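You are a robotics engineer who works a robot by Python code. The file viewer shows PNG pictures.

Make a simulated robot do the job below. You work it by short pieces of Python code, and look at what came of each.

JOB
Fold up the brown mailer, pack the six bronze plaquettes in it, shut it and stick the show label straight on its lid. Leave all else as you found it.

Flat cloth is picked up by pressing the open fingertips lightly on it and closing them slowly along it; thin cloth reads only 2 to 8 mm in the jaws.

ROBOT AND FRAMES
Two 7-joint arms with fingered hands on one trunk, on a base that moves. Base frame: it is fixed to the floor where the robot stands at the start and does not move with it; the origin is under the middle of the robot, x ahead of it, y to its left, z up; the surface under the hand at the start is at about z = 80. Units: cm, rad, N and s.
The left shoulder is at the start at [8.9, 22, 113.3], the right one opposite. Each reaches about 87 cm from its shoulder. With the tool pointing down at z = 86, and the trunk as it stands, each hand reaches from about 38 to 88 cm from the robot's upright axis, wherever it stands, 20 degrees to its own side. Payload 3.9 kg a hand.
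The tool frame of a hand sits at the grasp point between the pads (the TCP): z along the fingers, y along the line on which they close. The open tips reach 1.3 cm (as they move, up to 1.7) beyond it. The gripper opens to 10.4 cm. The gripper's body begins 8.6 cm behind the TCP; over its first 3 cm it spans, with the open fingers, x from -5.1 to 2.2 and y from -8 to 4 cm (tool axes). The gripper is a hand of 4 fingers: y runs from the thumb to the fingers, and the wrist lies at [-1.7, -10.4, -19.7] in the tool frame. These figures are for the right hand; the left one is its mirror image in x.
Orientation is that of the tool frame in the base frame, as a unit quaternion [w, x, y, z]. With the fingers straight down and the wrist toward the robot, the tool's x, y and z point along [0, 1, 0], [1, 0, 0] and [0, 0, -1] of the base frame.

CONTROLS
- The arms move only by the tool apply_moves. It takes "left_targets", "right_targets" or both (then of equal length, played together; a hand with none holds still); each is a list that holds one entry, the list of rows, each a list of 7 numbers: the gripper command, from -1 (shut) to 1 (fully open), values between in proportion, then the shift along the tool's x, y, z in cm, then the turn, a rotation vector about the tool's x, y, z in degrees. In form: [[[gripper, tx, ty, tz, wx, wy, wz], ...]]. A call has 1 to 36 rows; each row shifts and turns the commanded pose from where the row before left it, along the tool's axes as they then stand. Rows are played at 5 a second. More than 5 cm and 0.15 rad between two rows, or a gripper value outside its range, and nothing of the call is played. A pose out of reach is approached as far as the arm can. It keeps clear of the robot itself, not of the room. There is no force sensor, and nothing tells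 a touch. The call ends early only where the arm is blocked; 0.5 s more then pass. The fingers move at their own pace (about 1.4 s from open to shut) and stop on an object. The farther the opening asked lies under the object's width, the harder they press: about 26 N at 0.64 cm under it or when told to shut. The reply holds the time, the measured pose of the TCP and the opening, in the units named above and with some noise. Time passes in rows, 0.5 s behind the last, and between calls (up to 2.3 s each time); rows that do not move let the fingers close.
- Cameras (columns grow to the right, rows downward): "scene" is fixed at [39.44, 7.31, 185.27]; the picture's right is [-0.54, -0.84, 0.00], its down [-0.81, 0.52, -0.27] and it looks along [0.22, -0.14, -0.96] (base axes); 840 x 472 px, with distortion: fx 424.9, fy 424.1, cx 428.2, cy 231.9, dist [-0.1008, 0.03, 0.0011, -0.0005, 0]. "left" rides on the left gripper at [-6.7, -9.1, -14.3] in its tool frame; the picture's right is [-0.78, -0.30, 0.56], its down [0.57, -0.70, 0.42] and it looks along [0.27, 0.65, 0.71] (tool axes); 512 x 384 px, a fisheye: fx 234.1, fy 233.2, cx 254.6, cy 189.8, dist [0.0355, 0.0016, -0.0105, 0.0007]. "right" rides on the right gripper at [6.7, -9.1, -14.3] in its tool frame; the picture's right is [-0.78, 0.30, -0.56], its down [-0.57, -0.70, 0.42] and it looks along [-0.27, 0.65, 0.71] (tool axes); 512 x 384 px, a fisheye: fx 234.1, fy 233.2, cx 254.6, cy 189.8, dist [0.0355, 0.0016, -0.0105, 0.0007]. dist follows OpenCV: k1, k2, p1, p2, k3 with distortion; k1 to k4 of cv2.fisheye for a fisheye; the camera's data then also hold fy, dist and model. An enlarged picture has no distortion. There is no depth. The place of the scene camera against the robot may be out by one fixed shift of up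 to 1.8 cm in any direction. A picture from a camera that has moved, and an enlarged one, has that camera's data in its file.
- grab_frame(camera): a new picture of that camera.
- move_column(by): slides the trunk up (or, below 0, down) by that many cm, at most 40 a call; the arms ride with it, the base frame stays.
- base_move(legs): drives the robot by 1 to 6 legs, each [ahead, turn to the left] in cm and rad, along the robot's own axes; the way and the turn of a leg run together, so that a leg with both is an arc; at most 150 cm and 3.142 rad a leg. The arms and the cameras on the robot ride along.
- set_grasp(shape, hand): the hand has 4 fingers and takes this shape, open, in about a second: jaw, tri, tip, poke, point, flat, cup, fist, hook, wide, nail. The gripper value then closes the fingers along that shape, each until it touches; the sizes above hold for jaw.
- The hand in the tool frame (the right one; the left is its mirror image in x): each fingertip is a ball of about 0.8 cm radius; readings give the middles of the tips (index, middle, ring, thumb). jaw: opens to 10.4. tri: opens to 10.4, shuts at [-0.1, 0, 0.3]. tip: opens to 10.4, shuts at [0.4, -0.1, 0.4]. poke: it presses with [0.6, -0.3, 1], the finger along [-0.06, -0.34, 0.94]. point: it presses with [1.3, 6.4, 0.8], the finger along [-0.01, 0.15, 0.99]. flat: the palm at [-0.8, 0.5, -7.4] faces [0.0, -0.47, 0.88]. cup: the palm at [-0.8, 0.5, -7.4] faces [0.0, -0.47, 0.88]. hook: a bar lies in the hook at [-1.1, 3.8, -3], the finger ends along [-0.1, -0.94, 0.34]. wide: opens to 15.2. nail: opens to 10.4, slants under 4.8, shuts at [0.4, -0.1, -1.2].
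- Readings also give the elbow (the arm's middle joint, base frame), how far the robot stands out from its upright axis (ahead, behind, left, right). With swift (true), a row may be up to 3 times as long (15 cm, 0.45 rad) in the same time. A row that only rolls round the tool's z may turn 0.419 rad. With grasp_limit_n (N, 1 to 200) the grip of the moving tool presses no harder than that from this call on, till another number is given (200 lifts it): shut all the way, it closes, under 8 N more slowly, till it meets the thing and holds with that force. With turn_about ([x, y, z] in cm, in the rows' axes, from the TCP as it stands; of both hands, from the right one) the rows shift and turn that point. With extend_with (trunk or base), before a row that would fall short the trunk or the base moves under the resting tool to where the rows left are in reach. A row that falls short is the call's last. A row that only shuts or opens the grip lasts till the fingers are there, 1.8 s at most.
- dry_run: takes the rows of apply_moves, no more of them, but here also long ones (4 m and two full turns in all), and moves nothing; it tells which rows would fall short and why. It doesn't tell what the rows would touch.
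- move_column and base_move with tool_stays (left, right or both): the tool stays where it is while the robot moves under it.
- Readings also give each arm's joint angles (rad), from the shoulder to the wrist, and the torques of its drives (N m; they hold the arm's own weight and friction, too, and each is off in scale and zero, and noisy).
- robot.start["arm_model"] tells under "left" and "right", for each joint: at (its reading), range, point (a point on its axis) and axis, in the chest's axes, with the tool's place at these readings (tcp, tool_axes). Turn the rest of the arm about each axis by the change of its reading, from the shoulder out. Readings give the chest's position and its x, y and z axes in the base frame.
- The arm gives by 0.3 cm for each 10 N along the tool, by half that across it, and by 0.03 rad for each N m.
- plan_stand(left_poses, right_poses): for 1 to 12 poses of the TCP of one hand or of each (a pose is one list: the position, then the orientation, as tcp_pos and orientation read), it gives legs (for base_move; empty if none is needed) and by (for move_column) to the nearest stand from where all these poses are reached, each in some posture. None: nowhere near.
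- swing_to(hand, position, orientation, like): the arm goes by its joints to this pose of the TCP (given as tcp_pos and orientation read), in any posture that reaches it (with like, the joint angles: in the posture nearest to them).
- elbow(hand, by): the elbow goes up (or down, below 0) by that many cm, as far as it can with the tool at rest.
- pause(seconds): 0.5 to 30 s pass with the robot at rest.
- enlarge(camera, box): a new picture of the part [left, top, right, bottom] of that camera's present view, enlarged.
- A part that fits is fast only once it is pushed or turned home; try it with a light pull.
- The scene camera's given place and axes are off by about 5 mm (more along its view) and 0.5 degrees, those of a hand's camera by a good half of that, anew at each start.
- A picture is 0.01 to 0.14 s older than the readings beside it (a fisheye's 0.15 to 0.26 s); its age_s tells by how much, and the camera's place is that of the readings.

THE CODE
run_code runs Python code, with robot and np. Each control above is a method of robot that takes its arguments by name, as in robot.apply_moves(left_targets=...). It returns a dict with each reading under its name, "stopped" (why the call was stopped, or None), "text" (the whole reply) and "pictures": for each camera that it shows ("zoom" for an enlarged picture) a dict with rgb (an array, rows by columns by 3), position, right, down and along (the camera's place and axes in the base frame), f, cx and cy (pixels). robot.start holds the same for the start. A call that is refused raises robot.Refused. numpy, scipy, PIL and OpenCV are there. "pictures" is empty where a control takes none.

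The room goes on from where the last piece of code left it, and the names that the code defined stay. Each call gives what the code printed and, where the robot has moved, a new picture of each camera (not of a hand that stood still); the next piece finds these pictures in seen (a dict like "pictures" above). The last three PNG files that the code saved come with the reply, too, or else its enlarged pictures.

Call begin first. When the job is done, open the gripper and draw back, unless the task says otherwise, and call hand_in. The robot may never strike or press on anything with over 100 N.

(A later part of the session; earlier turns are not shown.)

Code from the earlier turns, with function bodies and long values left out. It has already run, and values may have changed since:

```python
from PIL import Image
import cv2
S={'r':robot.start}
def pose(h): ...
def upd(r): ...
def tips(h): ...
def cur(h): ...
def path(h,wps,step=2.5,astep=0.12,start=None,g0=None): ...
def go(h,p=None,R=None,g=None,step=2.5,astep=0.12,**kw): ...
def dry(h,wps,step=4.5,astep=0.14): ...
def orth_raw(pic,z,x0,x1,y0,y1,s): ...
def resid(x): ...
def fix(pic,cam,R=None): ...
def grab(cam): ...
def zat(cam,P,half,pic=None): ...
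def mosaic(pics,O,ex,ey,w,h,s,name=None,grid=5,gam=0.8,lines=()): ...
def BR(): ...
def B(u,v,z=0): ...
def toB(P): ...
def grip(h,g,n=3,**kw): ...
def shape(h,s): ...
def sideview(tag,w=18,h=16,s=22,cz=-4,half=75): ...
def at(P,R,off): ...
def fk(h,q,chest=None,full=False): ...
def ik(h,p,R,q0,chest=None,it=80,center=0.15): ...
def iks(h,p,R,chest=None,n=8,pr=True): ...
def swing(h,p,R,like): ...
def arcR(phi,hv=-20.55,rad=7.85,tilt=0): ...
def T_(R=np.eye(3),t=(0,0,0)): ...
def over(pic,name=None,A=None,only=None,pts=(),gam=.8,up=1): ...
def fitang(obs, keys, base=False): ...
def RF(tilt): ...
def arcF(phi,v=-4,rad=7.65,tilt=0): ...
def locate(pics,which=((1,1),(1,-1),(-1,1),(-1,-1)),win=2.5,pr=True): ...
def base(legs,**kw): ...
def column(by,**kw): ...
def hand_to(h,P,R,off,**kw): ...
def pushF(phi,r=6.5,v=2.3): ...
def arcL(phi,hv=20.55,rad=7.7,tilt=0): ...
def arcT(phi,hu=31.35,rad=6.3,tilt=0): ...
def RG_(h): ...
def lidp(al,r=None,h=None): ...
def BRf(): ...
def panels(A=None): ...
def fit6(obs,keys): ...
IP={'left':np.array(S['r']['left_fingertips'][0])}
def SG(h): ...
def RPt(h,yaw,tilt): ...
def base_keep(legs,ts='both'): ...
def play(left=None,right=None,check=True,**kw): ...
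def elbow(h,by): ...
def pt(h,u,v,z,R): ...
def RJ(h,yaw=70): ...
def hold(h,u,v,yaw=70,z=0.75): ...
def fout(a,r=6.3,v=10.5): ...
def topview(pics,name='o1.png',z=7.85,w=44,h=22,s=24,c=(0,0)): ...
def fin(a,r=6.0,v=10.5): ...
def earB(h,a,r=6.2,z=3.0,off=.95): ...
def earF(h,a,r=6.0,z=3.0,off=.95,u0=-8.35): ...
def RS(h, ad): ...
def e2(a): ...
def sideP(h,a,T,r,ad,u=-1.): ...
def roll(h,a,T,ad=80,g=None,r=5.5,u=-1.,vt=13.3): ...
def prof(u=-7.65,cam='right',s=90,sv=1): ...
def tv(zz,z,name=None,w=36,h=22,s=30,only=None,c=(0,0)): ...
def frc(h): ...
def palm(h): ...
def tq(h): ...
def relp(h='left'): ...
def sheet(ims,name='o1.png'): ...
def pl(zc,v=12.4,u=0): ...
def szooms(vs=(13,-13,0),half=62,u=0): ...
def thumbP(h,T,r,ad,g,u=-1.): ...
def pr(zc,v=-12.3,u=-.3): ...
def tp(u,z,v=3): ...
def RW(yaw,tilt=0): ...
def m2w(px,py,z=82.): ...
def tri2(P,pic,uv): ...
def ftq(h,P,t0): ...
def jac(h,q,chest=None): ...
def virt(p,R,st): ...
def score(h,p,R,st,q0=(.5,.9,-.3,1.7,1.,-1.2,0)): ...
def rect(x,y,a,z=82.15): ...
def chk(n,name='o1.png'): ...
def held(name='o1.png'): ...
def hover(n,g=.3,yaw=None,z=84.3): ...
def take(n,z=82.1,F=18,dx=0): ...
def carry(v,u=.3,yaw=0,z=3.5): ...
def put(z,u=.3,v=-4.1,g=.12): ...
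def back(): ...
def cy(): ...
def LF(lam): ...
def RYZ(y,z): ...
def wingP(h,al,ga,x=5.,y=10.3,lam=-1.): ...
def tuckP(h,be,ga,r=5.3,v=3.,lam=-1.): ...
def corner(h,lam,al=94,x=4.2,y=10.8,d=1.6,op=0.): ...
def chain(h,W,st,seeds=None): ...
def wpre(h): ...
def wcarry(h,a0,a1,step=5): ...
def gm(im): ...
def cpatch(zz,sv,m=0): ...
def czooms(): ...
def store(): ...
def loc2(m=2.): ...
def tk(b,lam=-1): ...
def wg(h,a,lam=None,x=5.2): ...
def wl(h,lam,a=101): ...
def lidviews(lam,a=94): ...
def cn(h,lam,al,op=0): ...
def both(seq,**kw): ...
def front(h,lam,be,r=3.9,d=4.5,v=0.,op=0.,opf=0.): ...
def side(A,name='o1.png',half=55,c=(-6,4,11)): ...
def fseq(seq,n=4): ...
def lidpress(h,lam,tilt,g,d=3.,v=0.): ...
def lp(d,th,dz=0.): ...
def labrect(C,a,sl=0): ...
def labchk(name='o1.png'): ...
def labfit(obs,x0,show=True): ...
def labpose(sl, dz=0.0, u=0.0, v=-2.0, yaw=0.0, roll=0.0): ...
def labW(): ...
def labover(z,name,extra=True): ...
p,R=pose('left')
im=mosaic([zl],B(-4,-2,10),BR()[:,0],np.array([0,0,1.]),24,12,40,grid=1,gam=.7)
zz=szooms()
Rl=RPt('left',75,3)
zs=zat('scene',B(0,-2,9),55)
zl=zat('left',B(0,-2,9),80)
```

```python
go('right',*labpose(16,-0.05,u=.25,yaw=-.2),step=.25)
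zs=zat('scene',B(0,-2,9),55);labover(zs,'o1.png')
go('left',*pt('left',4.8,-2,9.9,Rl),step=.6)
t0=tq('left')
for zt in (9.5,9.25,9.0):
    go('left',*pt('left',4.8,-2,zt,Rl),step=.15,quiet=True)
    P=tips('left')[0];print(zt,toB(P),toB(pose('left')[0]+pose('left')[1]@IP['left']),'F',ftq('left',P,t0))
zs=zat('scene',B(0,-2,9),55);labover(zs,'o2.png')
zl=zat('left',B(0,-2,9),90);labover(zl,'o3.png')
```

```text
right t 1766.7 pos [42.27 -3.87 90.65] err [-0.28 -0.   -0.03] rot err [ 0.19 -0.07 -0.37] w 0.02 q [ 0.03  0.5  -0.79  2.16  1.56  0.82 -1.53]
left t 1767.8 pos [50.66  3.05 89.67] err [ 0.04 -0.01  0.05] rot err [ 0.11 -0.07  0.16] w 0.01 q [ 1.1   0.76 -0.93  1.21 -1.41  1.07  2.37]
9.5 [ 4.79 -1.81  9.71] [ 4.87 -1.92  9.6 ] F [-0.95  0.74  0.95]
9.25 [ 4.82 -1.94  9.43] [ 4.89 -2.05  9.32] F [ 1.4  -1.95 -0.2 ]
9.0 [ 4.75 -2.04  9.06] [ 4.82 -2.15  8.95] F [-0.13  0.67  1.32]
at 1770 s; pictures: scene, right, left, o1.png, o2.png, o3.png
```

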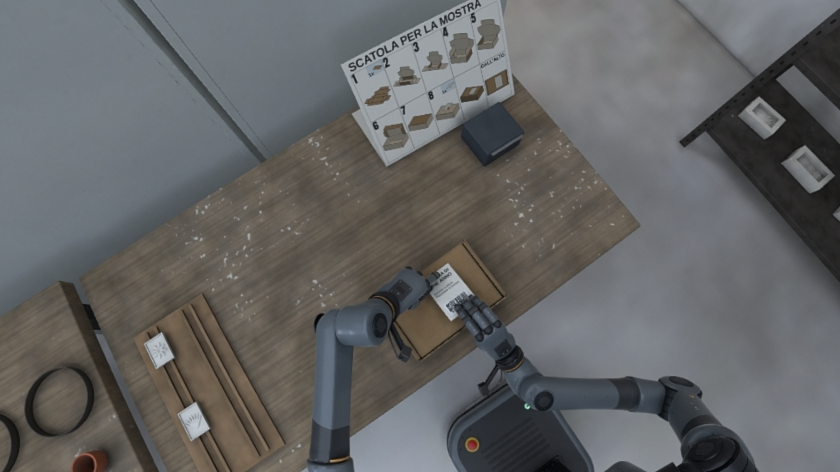

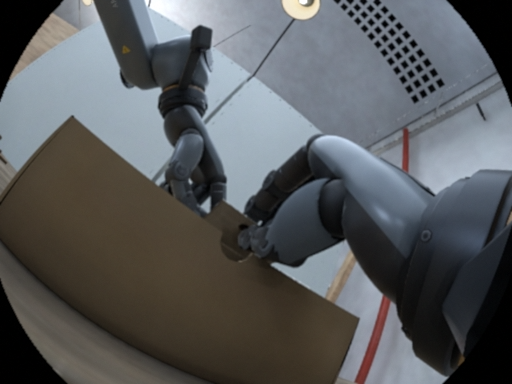

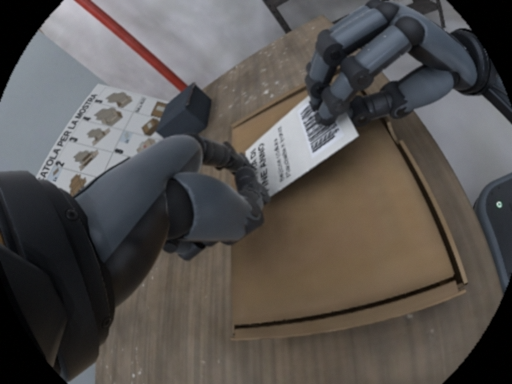

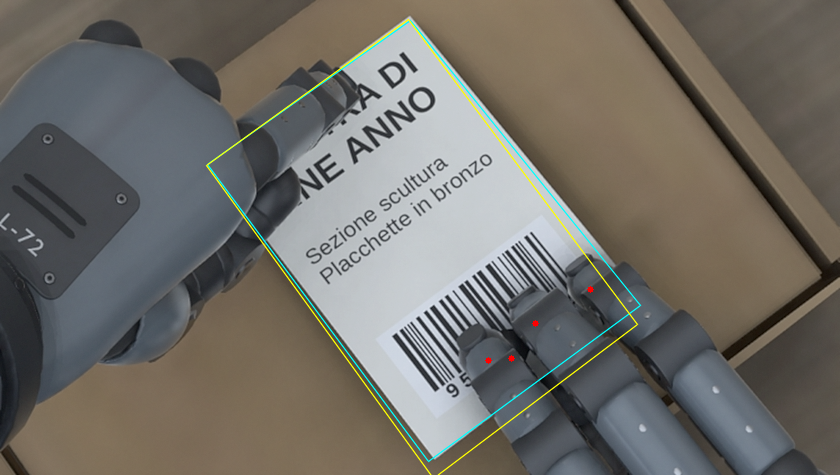

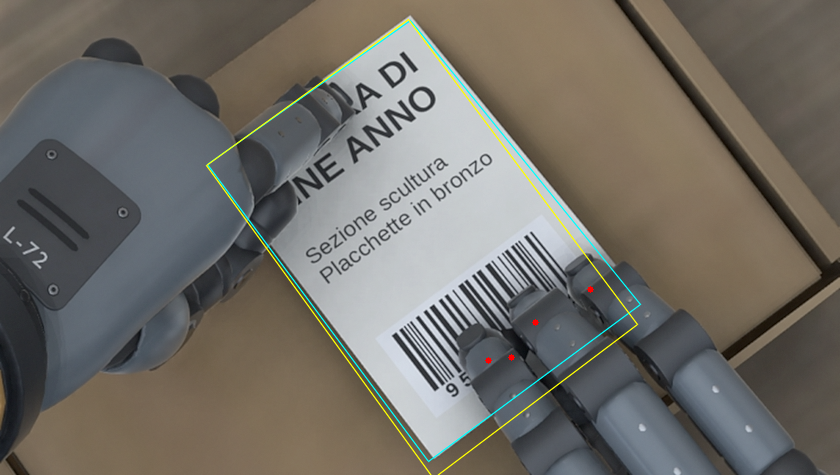

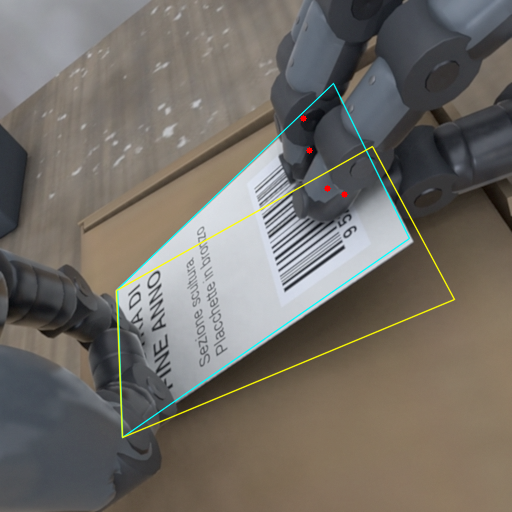

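```python
for zt in (8.8,8.6):
    go('left',*pt('left',4.8,-2,zt,Rl),step=.15,quiet=True)
    P=tips('left')[0];F=ftq('left',P,t0);print(zt,toB(P),toB(pose('left')[0]+pose('left')[1]@IP['left']),'F',F)
    if F[2]>6: break
print(S['r']['right_width'],toB(tips('right')))
zs=zat('scene',B(0,-2,9),55);labover(zs,'o2.png')
zl=zat('left',B(0,-2,9),90);labover(zl,'o3.png')
```

```text
8.8 [ 4.9  -2.07  8.95] [ 4.82 -2.05  8.89] F [ 0.5  -0.15  2.37]
8.6 [ 4.88 -1.88  8.81] [ 4.81 -1.93  8.64] F [0.5  0.27 3.67]
0.02 [[-3.98 -1.22 11.16]
 [-3.94 -2.92 11.35]
 [-4.11 -4.81 11.17]
 [-4.3  -1.92 10.05]]
at 1771 s; pictures: scene, o2.png, o3.png
```

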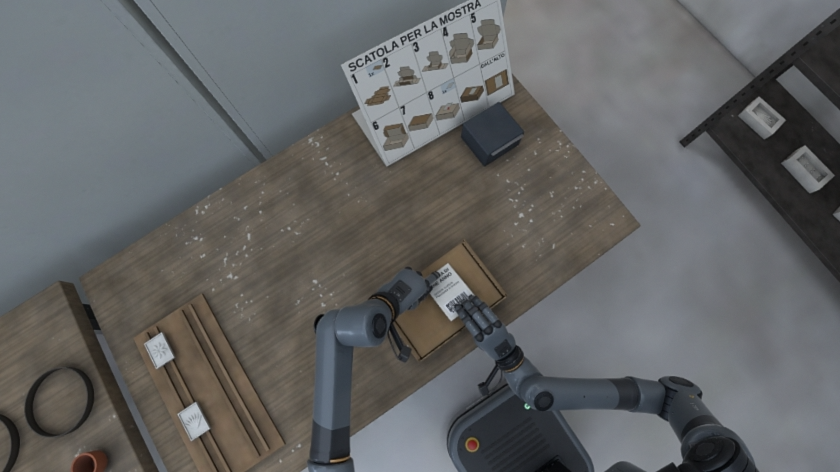

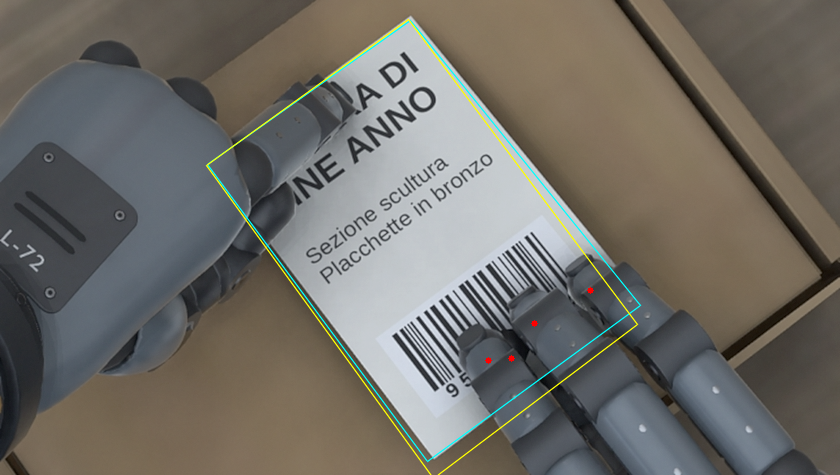

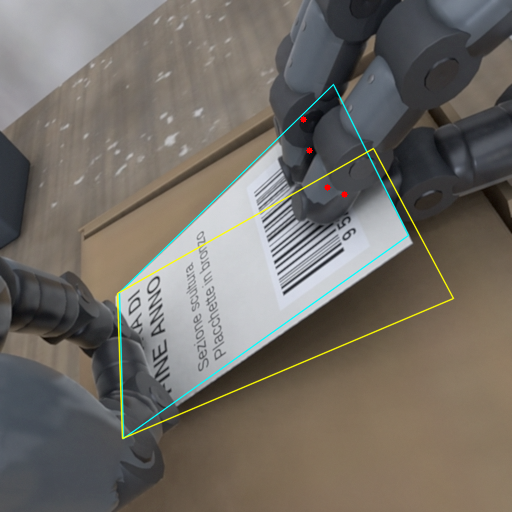

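```python
go('left',*pt('left',4.8,-2,8.45,Rl),step=.15,quiet=True)
p,R=cur('right');eu=BR()[:,0];ez=np.array([0,0,1.])
play(right=path('right',[(p+.25*ez,R,-.8,3),(None,None,-.8,3)]))
print(toB(tips('right')),'F',ftq('left',tips('left')[0],t0))
zl=zat('left',B(0,-2,9),90);labover(zl,'o1.png')
go('right',p-1.2*eu+.05*ez,R,step=.25)
print(toB(tips('right')),'F',ftq('left',tips('left')[0],t0))
zs=zat('scene',B(0,-2,9),55);labover(zs,'o2.png')
zl=zat('left',B(0,-2,9),90);labover(zl,'o3.png')
```

```text
right t 1774.3 pos [42.32 -3.84 90.86] err [-0.23  0.03 -0.07] rot err [ 0.08  0.15 -0.25] w 0.95 q [ 0.03  0.49 -0.79  2.17  1.57  0.81 -1.54]
[[-3.68 -1.01 11.81]
 [-3.64 -2.88 12.07]
 [-3.86 -4.76 12.05]
 [-4.28 -1.93  9.72]] F [ 1.51 -1.26  5.2 ]
right t 1775.7 pos [41.11 -3.84 90.68] err [-0.24  0.1  -0.05] rot err [ 0.22 -0.07 -0.15] w 0.87 q [ 0.    0.51 -0.81  2.19  1.54  0.83 -1.53]
[[-4.89 -0.93 11.63]
 [-4.85 -2.81 11.89]
 [-5.07 -4.69 11.86]
 [-5.49 -1.85  9.54]] F [ 0.48 -0.6   5.07]
at 1776 s; pictures: scene, right, left, o1.png, o2.png, o3.png
```

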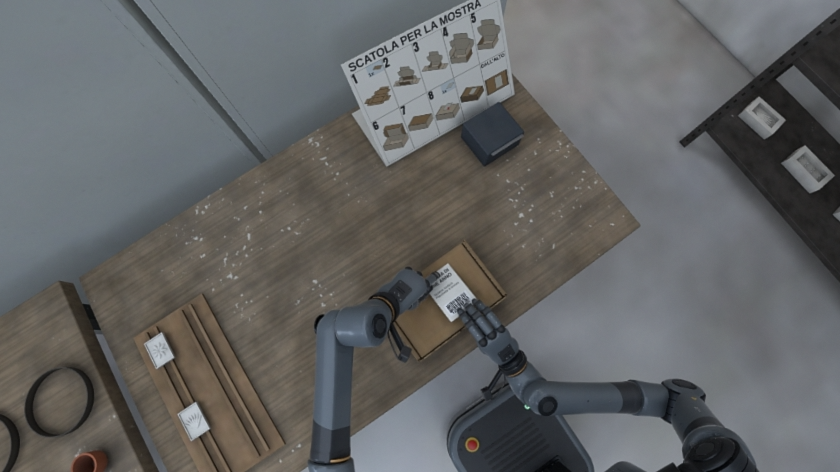

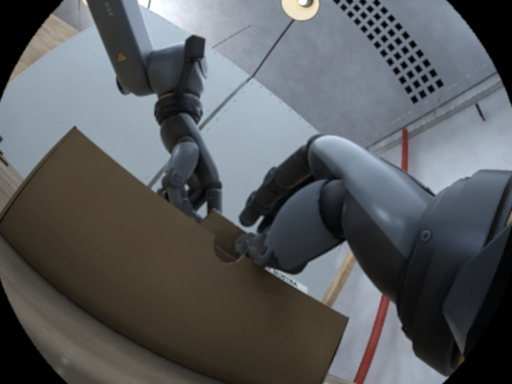

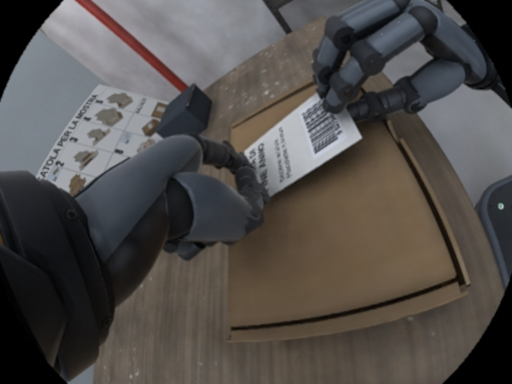

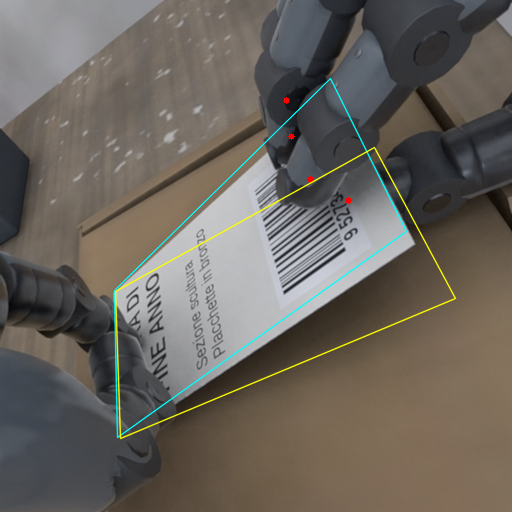

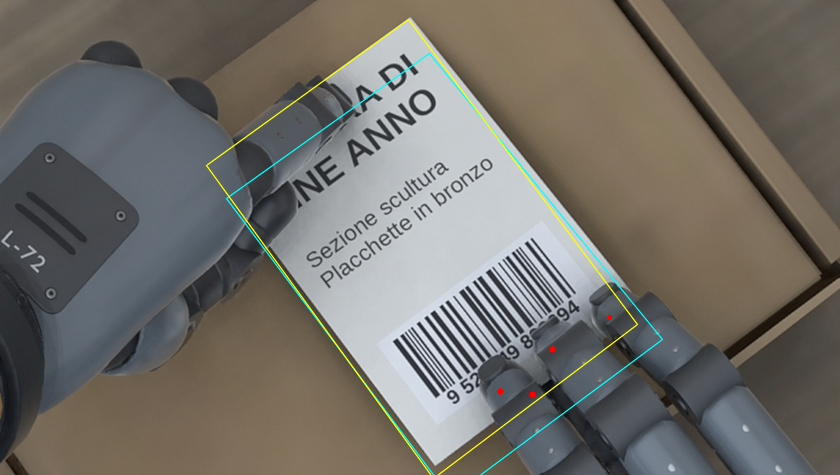

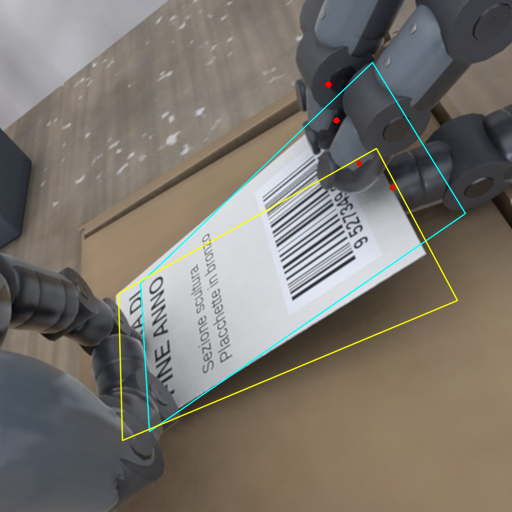

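```python
play(right=path('right',[(p-1.8*eu-.3*ez,R,None),(p-3.2*eu-.3*ez,R,None),(p-6*eu+.3*ez,R,None)],.25))
print(toB(tips('right')),'F',ftq('left',tips('left')[0],t0))
zs=zat('scene',B(0,-2,9),55);labover(zs,'o2.png')
zl=zat('left',B(0,-2,9),90);labover(zl,'o3.png')
```

```text
right t 1780.4 pos [36.34 -4.19 90.83] err [-0.22  0.05 -0.15] rot err [ 0.22 -0.07 -0.15] w 0.91 q [-0.11  0.56 -0.87  2.31  1.46  0.87 -1.54]
[[ -9.61  -1.03  12.04]
 [ -9.53  -2.93  12.06]
 [ -9.98  -4.89  12.24]
 [-10.19  -1.9    9.42]] F [-0.1   0.02  3.18]
at 1780 s; pictures: scene, right, o2.png, o3.png
```

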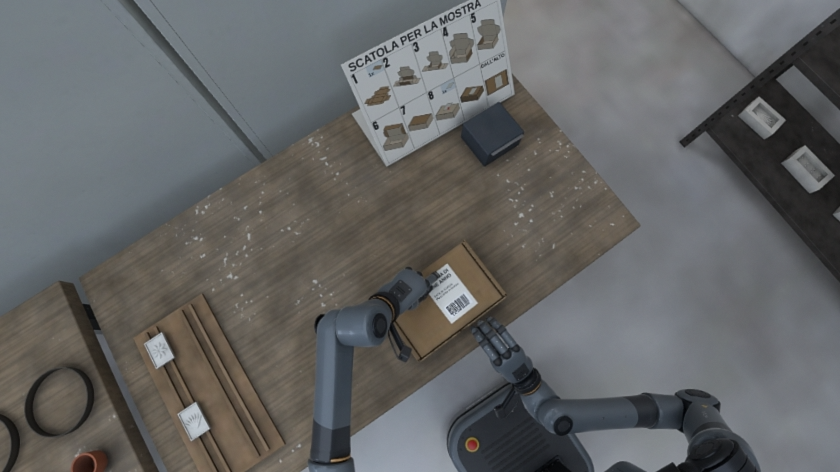

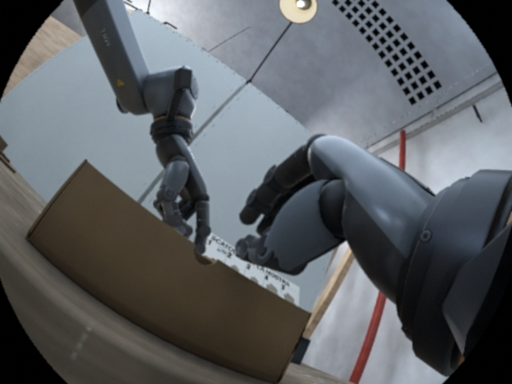

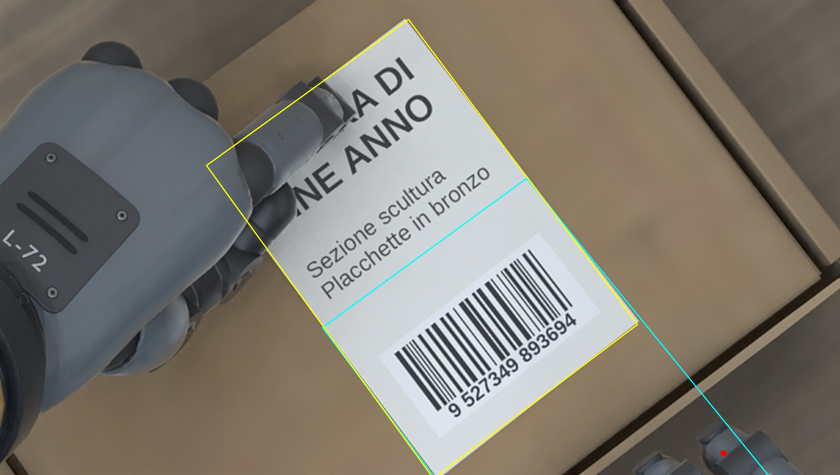

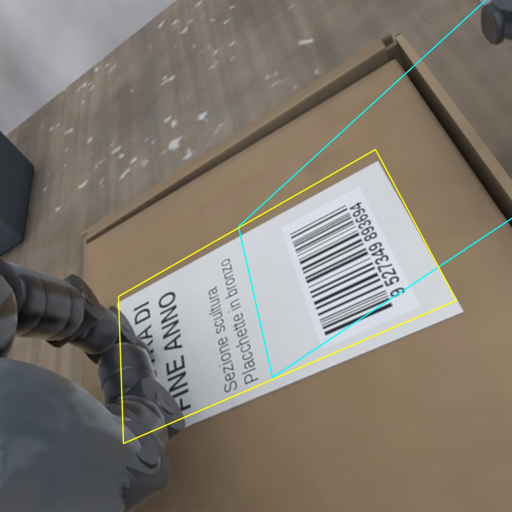

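```python
go('right',cur('right')[0]+np.array([0,-14,6]),None,step=2)
def lpress(u,v,Fmax=8,z0=9.3,zmin=7.6):
    play(left=path('left',[(*pt('left',u,v,10.3,Rl),None),(*pt('left',u,v,z0,Rl),None)],1.2),quiet=True)
    t0=tq('left');log=[]
    for zt in np.arange(z0-.5,zmin-.01,-.25):
        go('left',*pt('left',u,v,zt,Rl),step=.15,quiet=True,check=False)
        P=tips('left')[0];F=ftq('left',P,t0);log.append((round(zt,2),round(toB(P)[2],2),round(F[2],1)))
        if F[2]>Fmax: break
    upd(robot.pause(seconds=1.0))
    print((u,v),[tuple(map(float,l)) for l in log])
    go('left',*pt('left',u,v,10.3,Rl),step=.6,quiet=True,check=False)
go('left',*pt('left',4.8,-2,8.1,Rl),step=.15,quiet=True);print(ftq('left',tips('left')[0],t0));upd(robot.pause(seconds=1.0))
go('left',*pt('left',4.8,-2,10.3,Rl),step=.5,quiet=True)
lpress(0,-2)
zs=zat('scene',B(0,-2,9),55);labover(zs,'o2.png')
```

```text
right t 1782.7 pos [ 36.22 -18.26  96.88] err [-0.34 -0.02 -0.1 ] rot err [-0.25  0.14 -0.1 ] w 0.91 q [-0.58  0.16 -0.34  2.51  0.77  0.13 -0.87]
[0.59 1.09 6.92]
(0, -2) [(8.8, 9.02, 1.3), (8.55, 8.69, 1.2), (8.3, 8.53, 2.3), (8.05, 8.37, 4.5), (7.8, 8.42, 7.5)]
at 1793 s; pictures: scene, right, left, o2.png
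```

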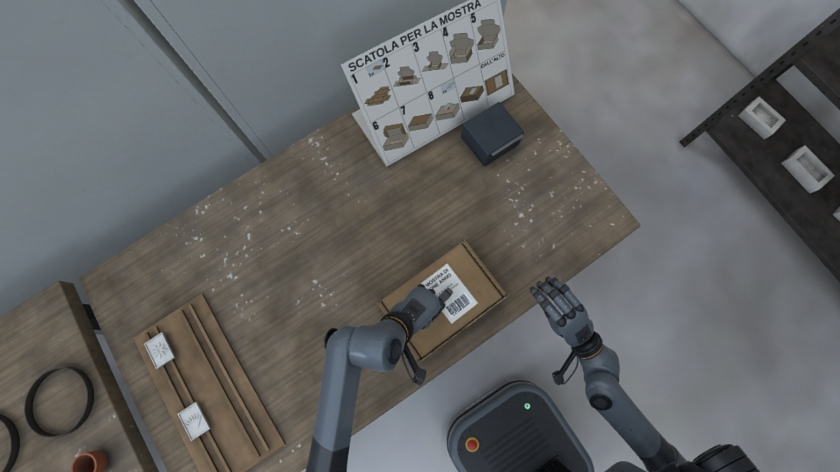

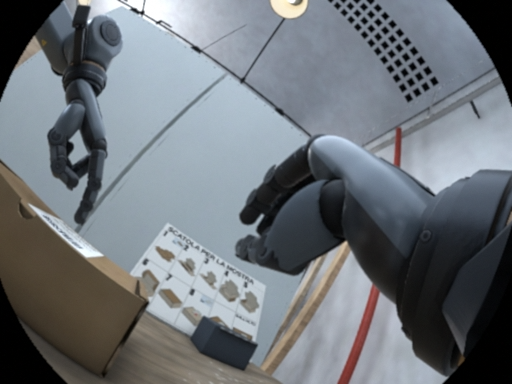

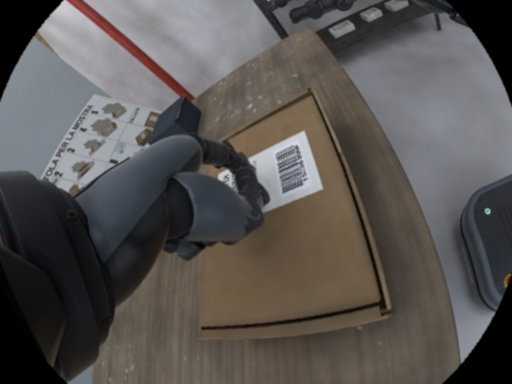

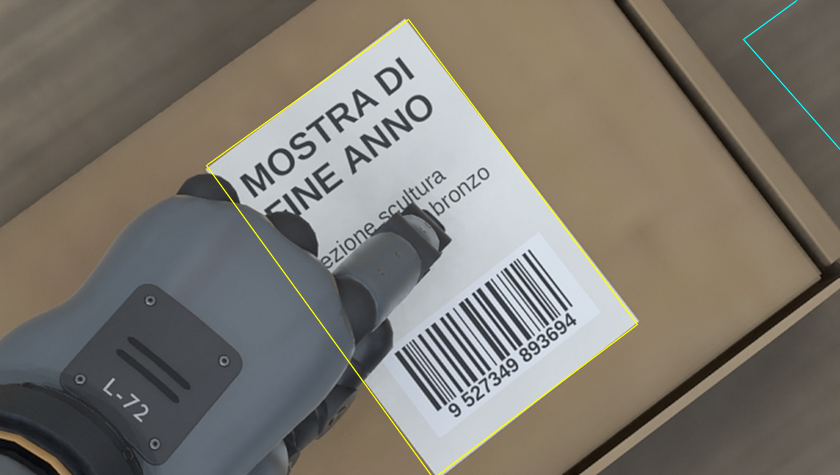

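```python
for u,v in ((-4.2,-2),(-4.6,-4.7),(0,-4.7),(4.6,-4.7),(4.6,.7),(0,.7),(-4.6,.7)):
    lpress(u,v,Fmax=7.5,z0=9.2,zmin=7.4)
zs=zat('scene',B(0,-2,9),55);labover(zs,'o2.png')
```

```text
(-4.2, -2) [(8.7, 8.91, 1.3), (8.45, 8.6, -0.2), (8.2, 8.44, 2.3), (7.95, 8.41, 3.5), (7.7, 8.44, 6.1), (7.45, 8.32, 8.4)]
(-4.6, -4.7) [(8.7, 8.94, 0.1), (8.45, 8.73, 1.0), (8.2, 8.37, 0.3), (7.95, 8.31, 2.3), (7.7, 8.42, 3.9), (7.45, 8.27, 6.7)]
(0, -4.7) [(8.7, 8.92, -0.2), (8.45, 8.75, 0.3), (8.2, 8.43, 1.3), (7.95, 8.43, 2.7), (7.7, 8.39, 5.7), (7.45, 8.46, 6.7)]
(4.6, -4.7) [(8.7, 9.08, 0.2), (8.45, 8.73, 1.4), (8.2, 8.6, 2.5), (7.95, 8.51, 4.2), (7.7, 8.49, 7.3), (7.45, 8.55, 9.5)]
(4.6, 0.7) [(8.7, 9.04, 0.7), (8.45, 8.79, 0.7), (8.2, 8.62, 2.0), (7.95, 8.73, 3.1), (7.7, 8.57, 6.9), (7.45, 8.57, 9.6)]
(0, 0.7) [(8.7, 9.14, 0.5), (8.45, 8.85, 0.9), (8.2, 8.59, 0.3), (7.95, 8.58, 1.6), (7.7, 8.56, 4.2), (7.45, 8.56, 6.3)]
(-4.6, 0.7) [(8.7, 9.19, -0.6), (8.45, 8.91, -0.2), (8.2, 8.71, -0.1), (7.95, 8.63, -0.1), (7.7, 8.34, 0.7), (7.45, 8.39, 2.7)]
at 1852 s; pictures: scene, left, o2.png
```

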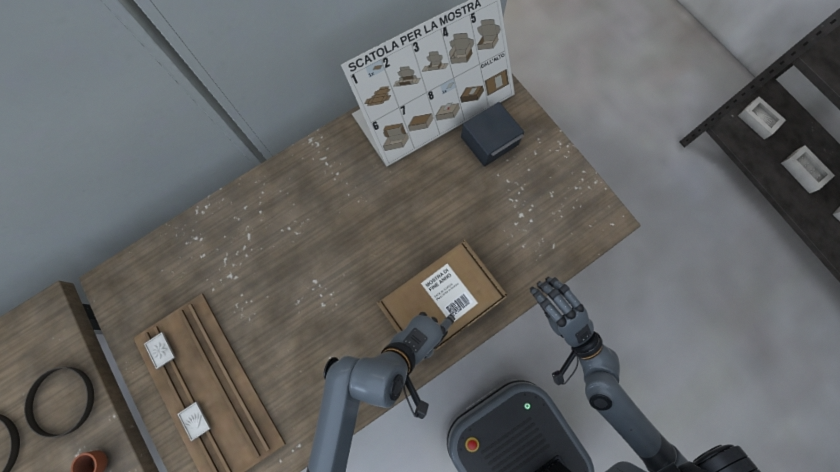

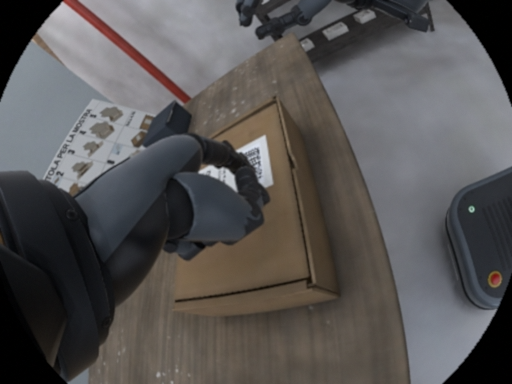

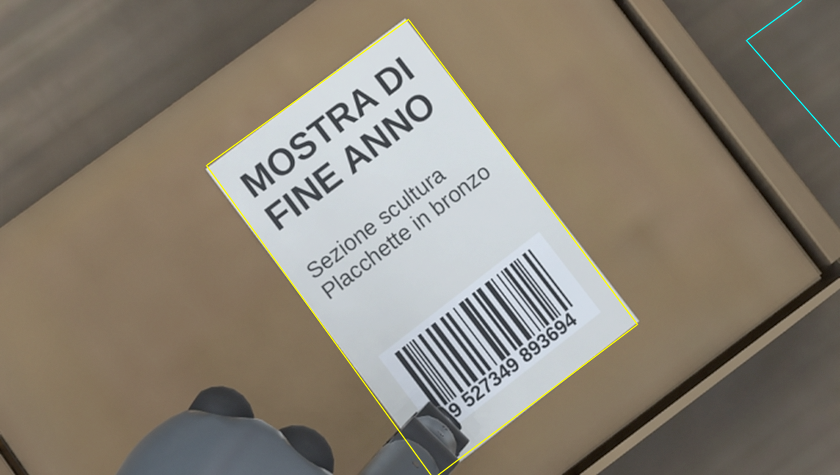

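```python
p,R=pose('left');print('tip in tool',(tips('left')[0]-p)@R,IP['left'],p-cur('left')[0])
lpress(-4.6,.7,Fmax=7.5,z0=8.9,zmin=6.9)
def lpix():
    z=zat('scene',B(0,-2,8),55);return z
za=lpix()
play(left=path('left',[(*pt('left',0,-2,10.3,Rl),None),(*pt('left',0,-2,9,Rl),None)],1.2),quiet=True)
t0=tq('left')
for zt in np.arange(8.4,7.0,-.2):
    go('left',*pt('left',0,-2,zt,Rl),step=.15,quiet=True,check=False);F=ftq('left',tips('left')[0],t0)
    if F[2]>3: break
print(zt,F,toB(tips('left')[0]))
for du in (.4,.8,1.2):
    go('left',*pt('left',du,-2,zt,Rl),step=.15,quiet=True,check=False);print(du,ftq('left',tips('left')[0],t0),toB(tips('left')[0]))
go('left',*pt('left',1.2,-2,11,Rl),step=.6,quiet=True)
zs=zat('scene',B(0,-2,9),55);labover(zs,'o2.png')
```

```text
tip in tool [-1.24  6.21 -0.08] [-1.34  6.38  0.05] [-0.21  0.39  0.39]
(-4.6, 0.7) [(8.4, 9.03, -0.1), (8.15, 8.89, 1.5), (7.9, 8.54, 0.5), (7.65, 8.3, 2.6), (7.4, 8.32, 5.4), (7.15, 8.27, 7.5), (6.9, 8.25, 11.1)]
7.600000000000003 [-0.45  2.06  4.13] [-0.06 -1.38  8.54]
0.4 [-3.    1.24  3.66] [ 0.12 -1.36  8.47]
0.8 [-4.44  2.41  5.29] [ 0.53 -1.36  8.57]
1.2 [-2.18  0.23  4.04] [ 0.95 -1.23  8.4 ]
at 1871 s; pictures: scene, left, o2.png
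```

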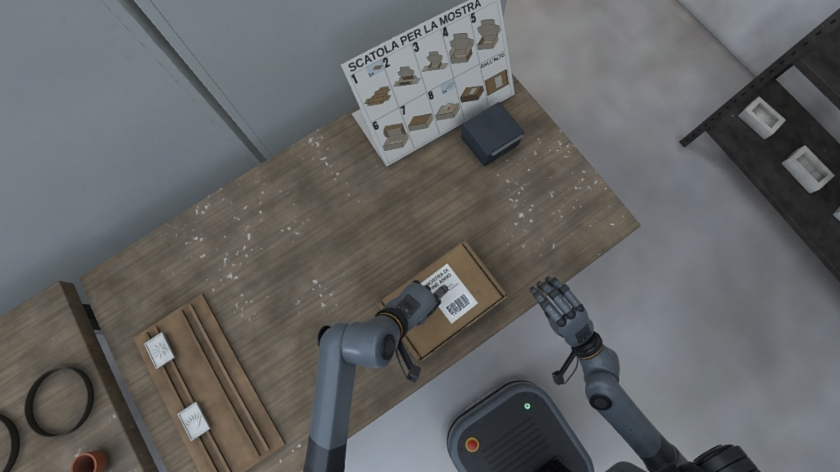

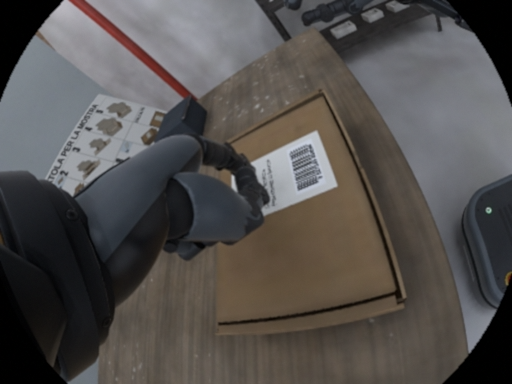

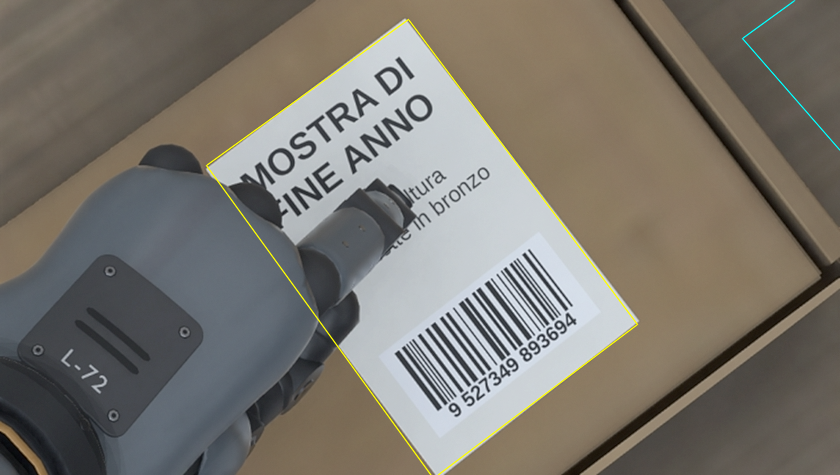

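```python
play(left=path('left',[(*pt('left',1.2,-2,16,Rl),None),(*pt('left',-4,24,20,Rl),None)],2.5))
zz=szooms();im=tv(zz,7.9,'o1.png',only=[],w=32,h=22,s=34)
g=cv2.cvtColor(im,cv2.COLOR_RGB2GRAY);b=im[:,:,2]
m=(b>190).astype(np.uint8);cs,_=cv2.findContours(m,cv2.RETR_EXTERNAL,cv2.CHAIN_APPROX_NONE);c=max(cs,key=cv2.contourArea)
(cx,cy),(w,h),a=cv2.minAreaRect(c);print('label centre u,v',(374-cy-.5)/34,(544-cx-.5)/34,'size',w/34,h/34,'angle',a)
Image.fromarray(zat('right',B(-4,-2,6),130)['rgb']).save('o2.png')
Image.fromarray(zat('left',B(0,0,6),130)['rgb']).save('o3.png')
```

```text
left t 1874.6 pos [ 40.11  28.97 100.41] err [-0.14  0.5   0.69] rot err [ 0.26 -0.28  0.03] w 0.02 q [ 0.67  1.49 -0.52  1.56 -0.98  1.32  2.07]
label centre u,v 0.017378863166360295 -2.037479176240809 size 11.456209968118106 7.623614142922794 angle 89.01223754882812
at 1875 s; pictures: scene, left, o1.png, o2.png, o3.png
```

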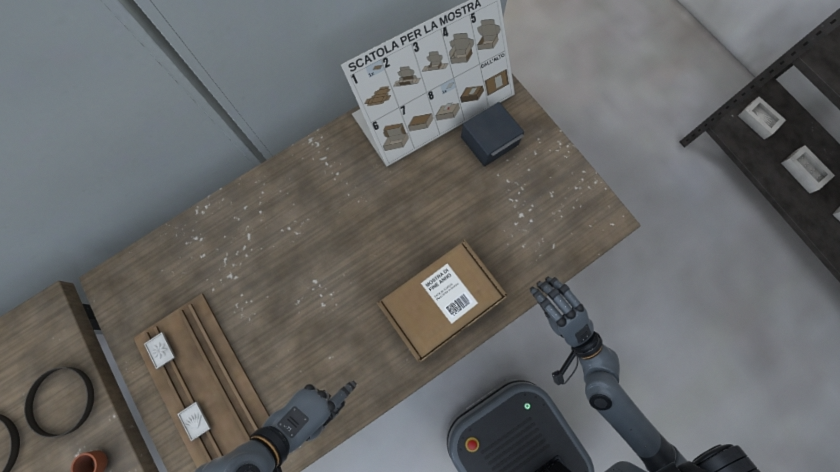

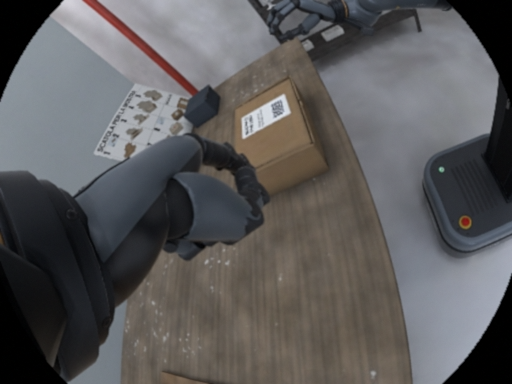

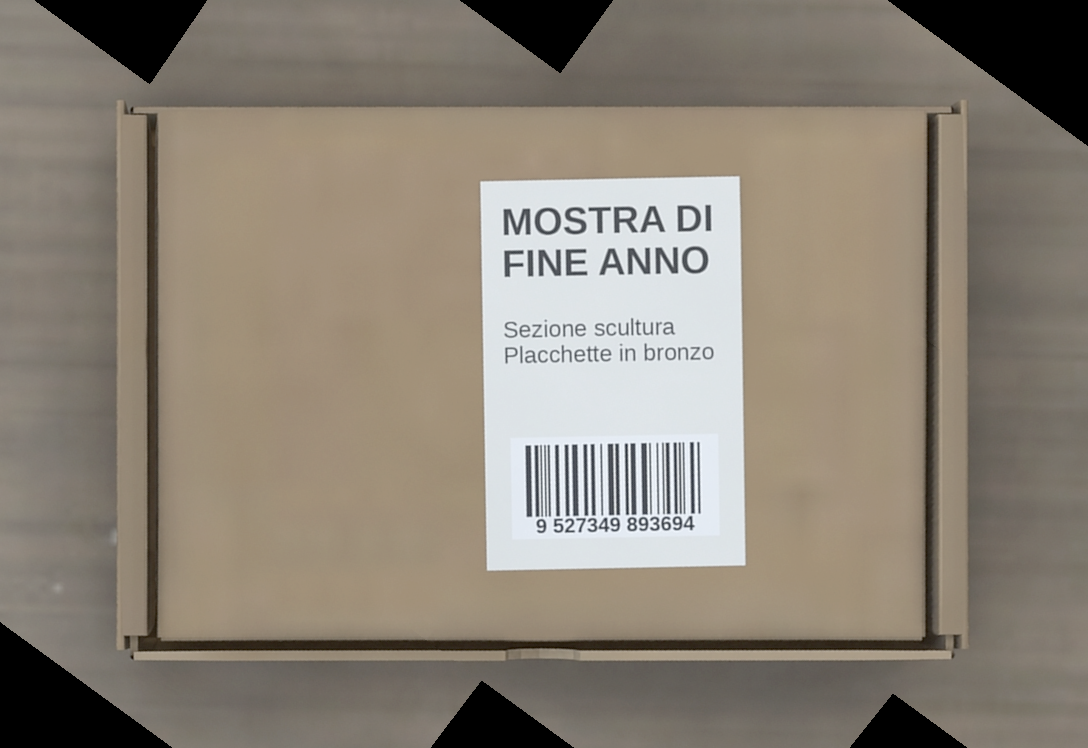

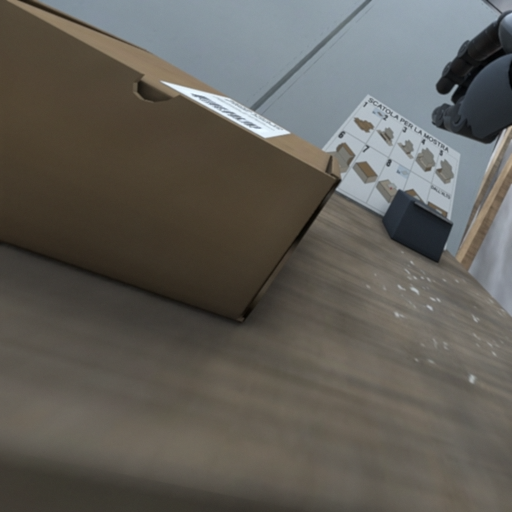

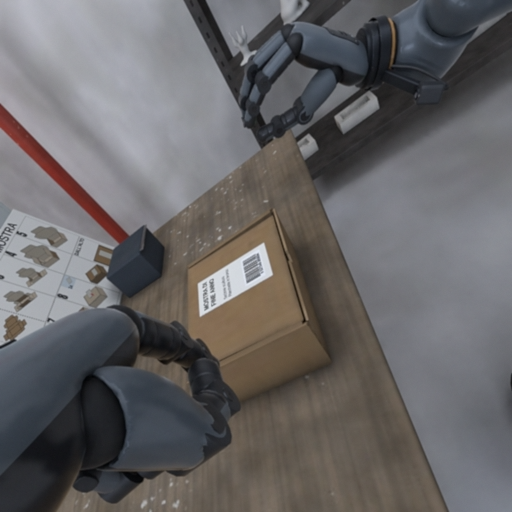

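```python
go('right',cur('right')[0]+np.array([0,-6,9]),None,step=2.5)
grip('right',1.,n=4,grasp_limit_n=25)
go('left',cur('left')[0]+np.array([0,2,6]),None,step=2.5)
shape('left','jaw')
upd(robot.pause(seconds=5))
s=grab('scene');s0=robot.start['pictures']['scene']
Image.fromarray(np.vstack([s0['rgb'],s['rgb']])).save('o1.png')
zz=szooms();im=tv(zz,7.9,'o2.png',only=[],w=32,h=22,s=30)
print(toB(tips('left')),toB(tips('right')),S['r']['left_width'],S['r']['right_width'])
```

```text
right t 1876.0 pos [ 36.25 -24.39 105.92] err [-0.31 -0.15 -0.06] rot err [-0.19  0.21 -0.05] w 0.91 q [-0.45  0.16 -0.15  2.53 -0.2  -0.07  0.26]
left t 1879.2 pos [ 40.12  31.05 106.49] err [-0.13  0.58  0.77] rot err [ 0.26 -0.28  0.03] w 0.02 q [ 0.79  1.51 -0.51  1.46 -0.95  1.47  2.09]
[[-3.92 27.03 26.51]
 [-1.75 27.56 26.44]
 [ 0.49 28.3  26.74]
 [-5.96 38.82 26.2 ]] [[-10.09 -20.49  31.38]
 [ -9.88 -22.68  31.72]
 [-10.13 -25.08  31.9 ]
 [-12.72 -22.31  19.99]] 9.91 10.36
at 1885 s; pictures: scene, right, left, o1.png, o2.png
```

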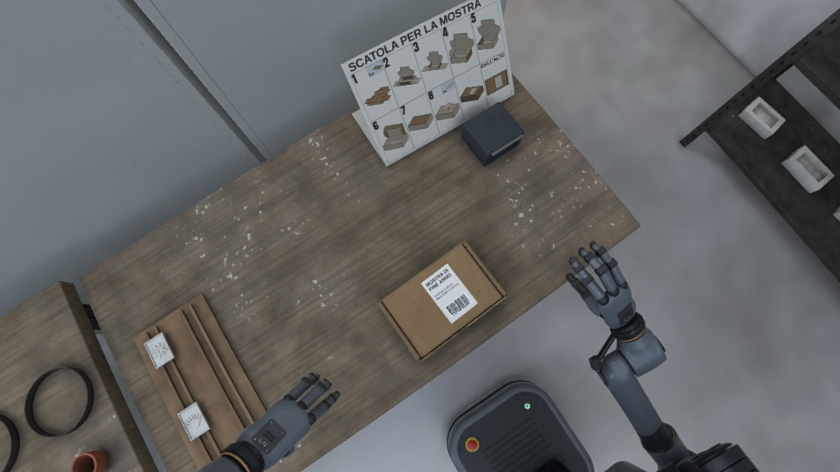

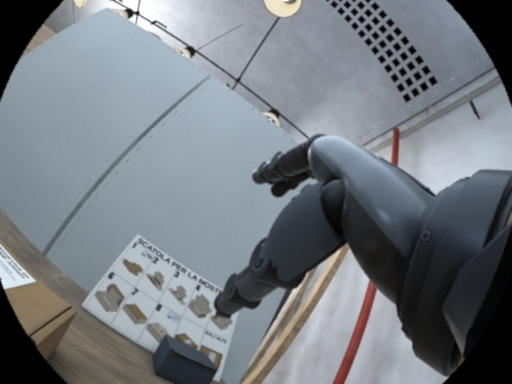

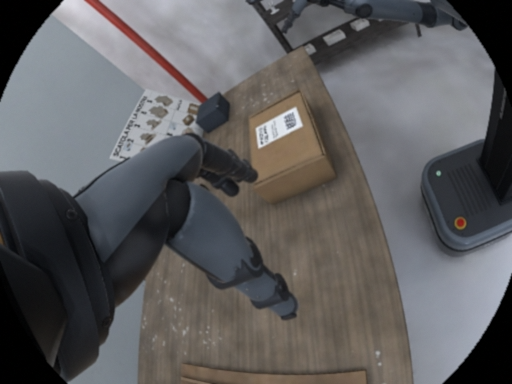

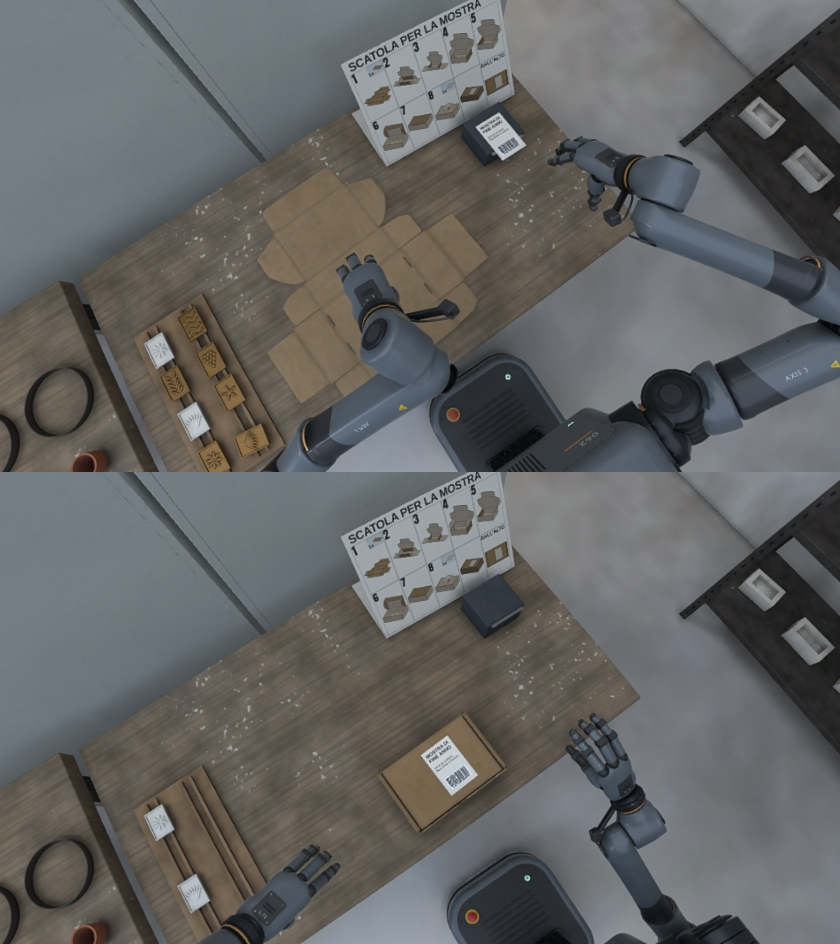

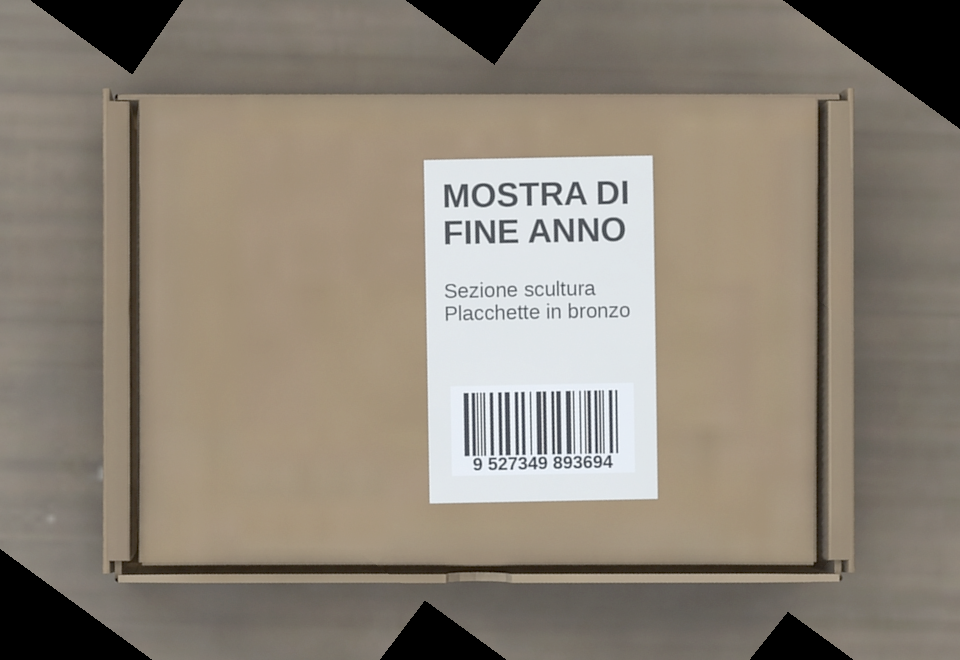

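Request:
hand_in()

```text
Handed in.
```

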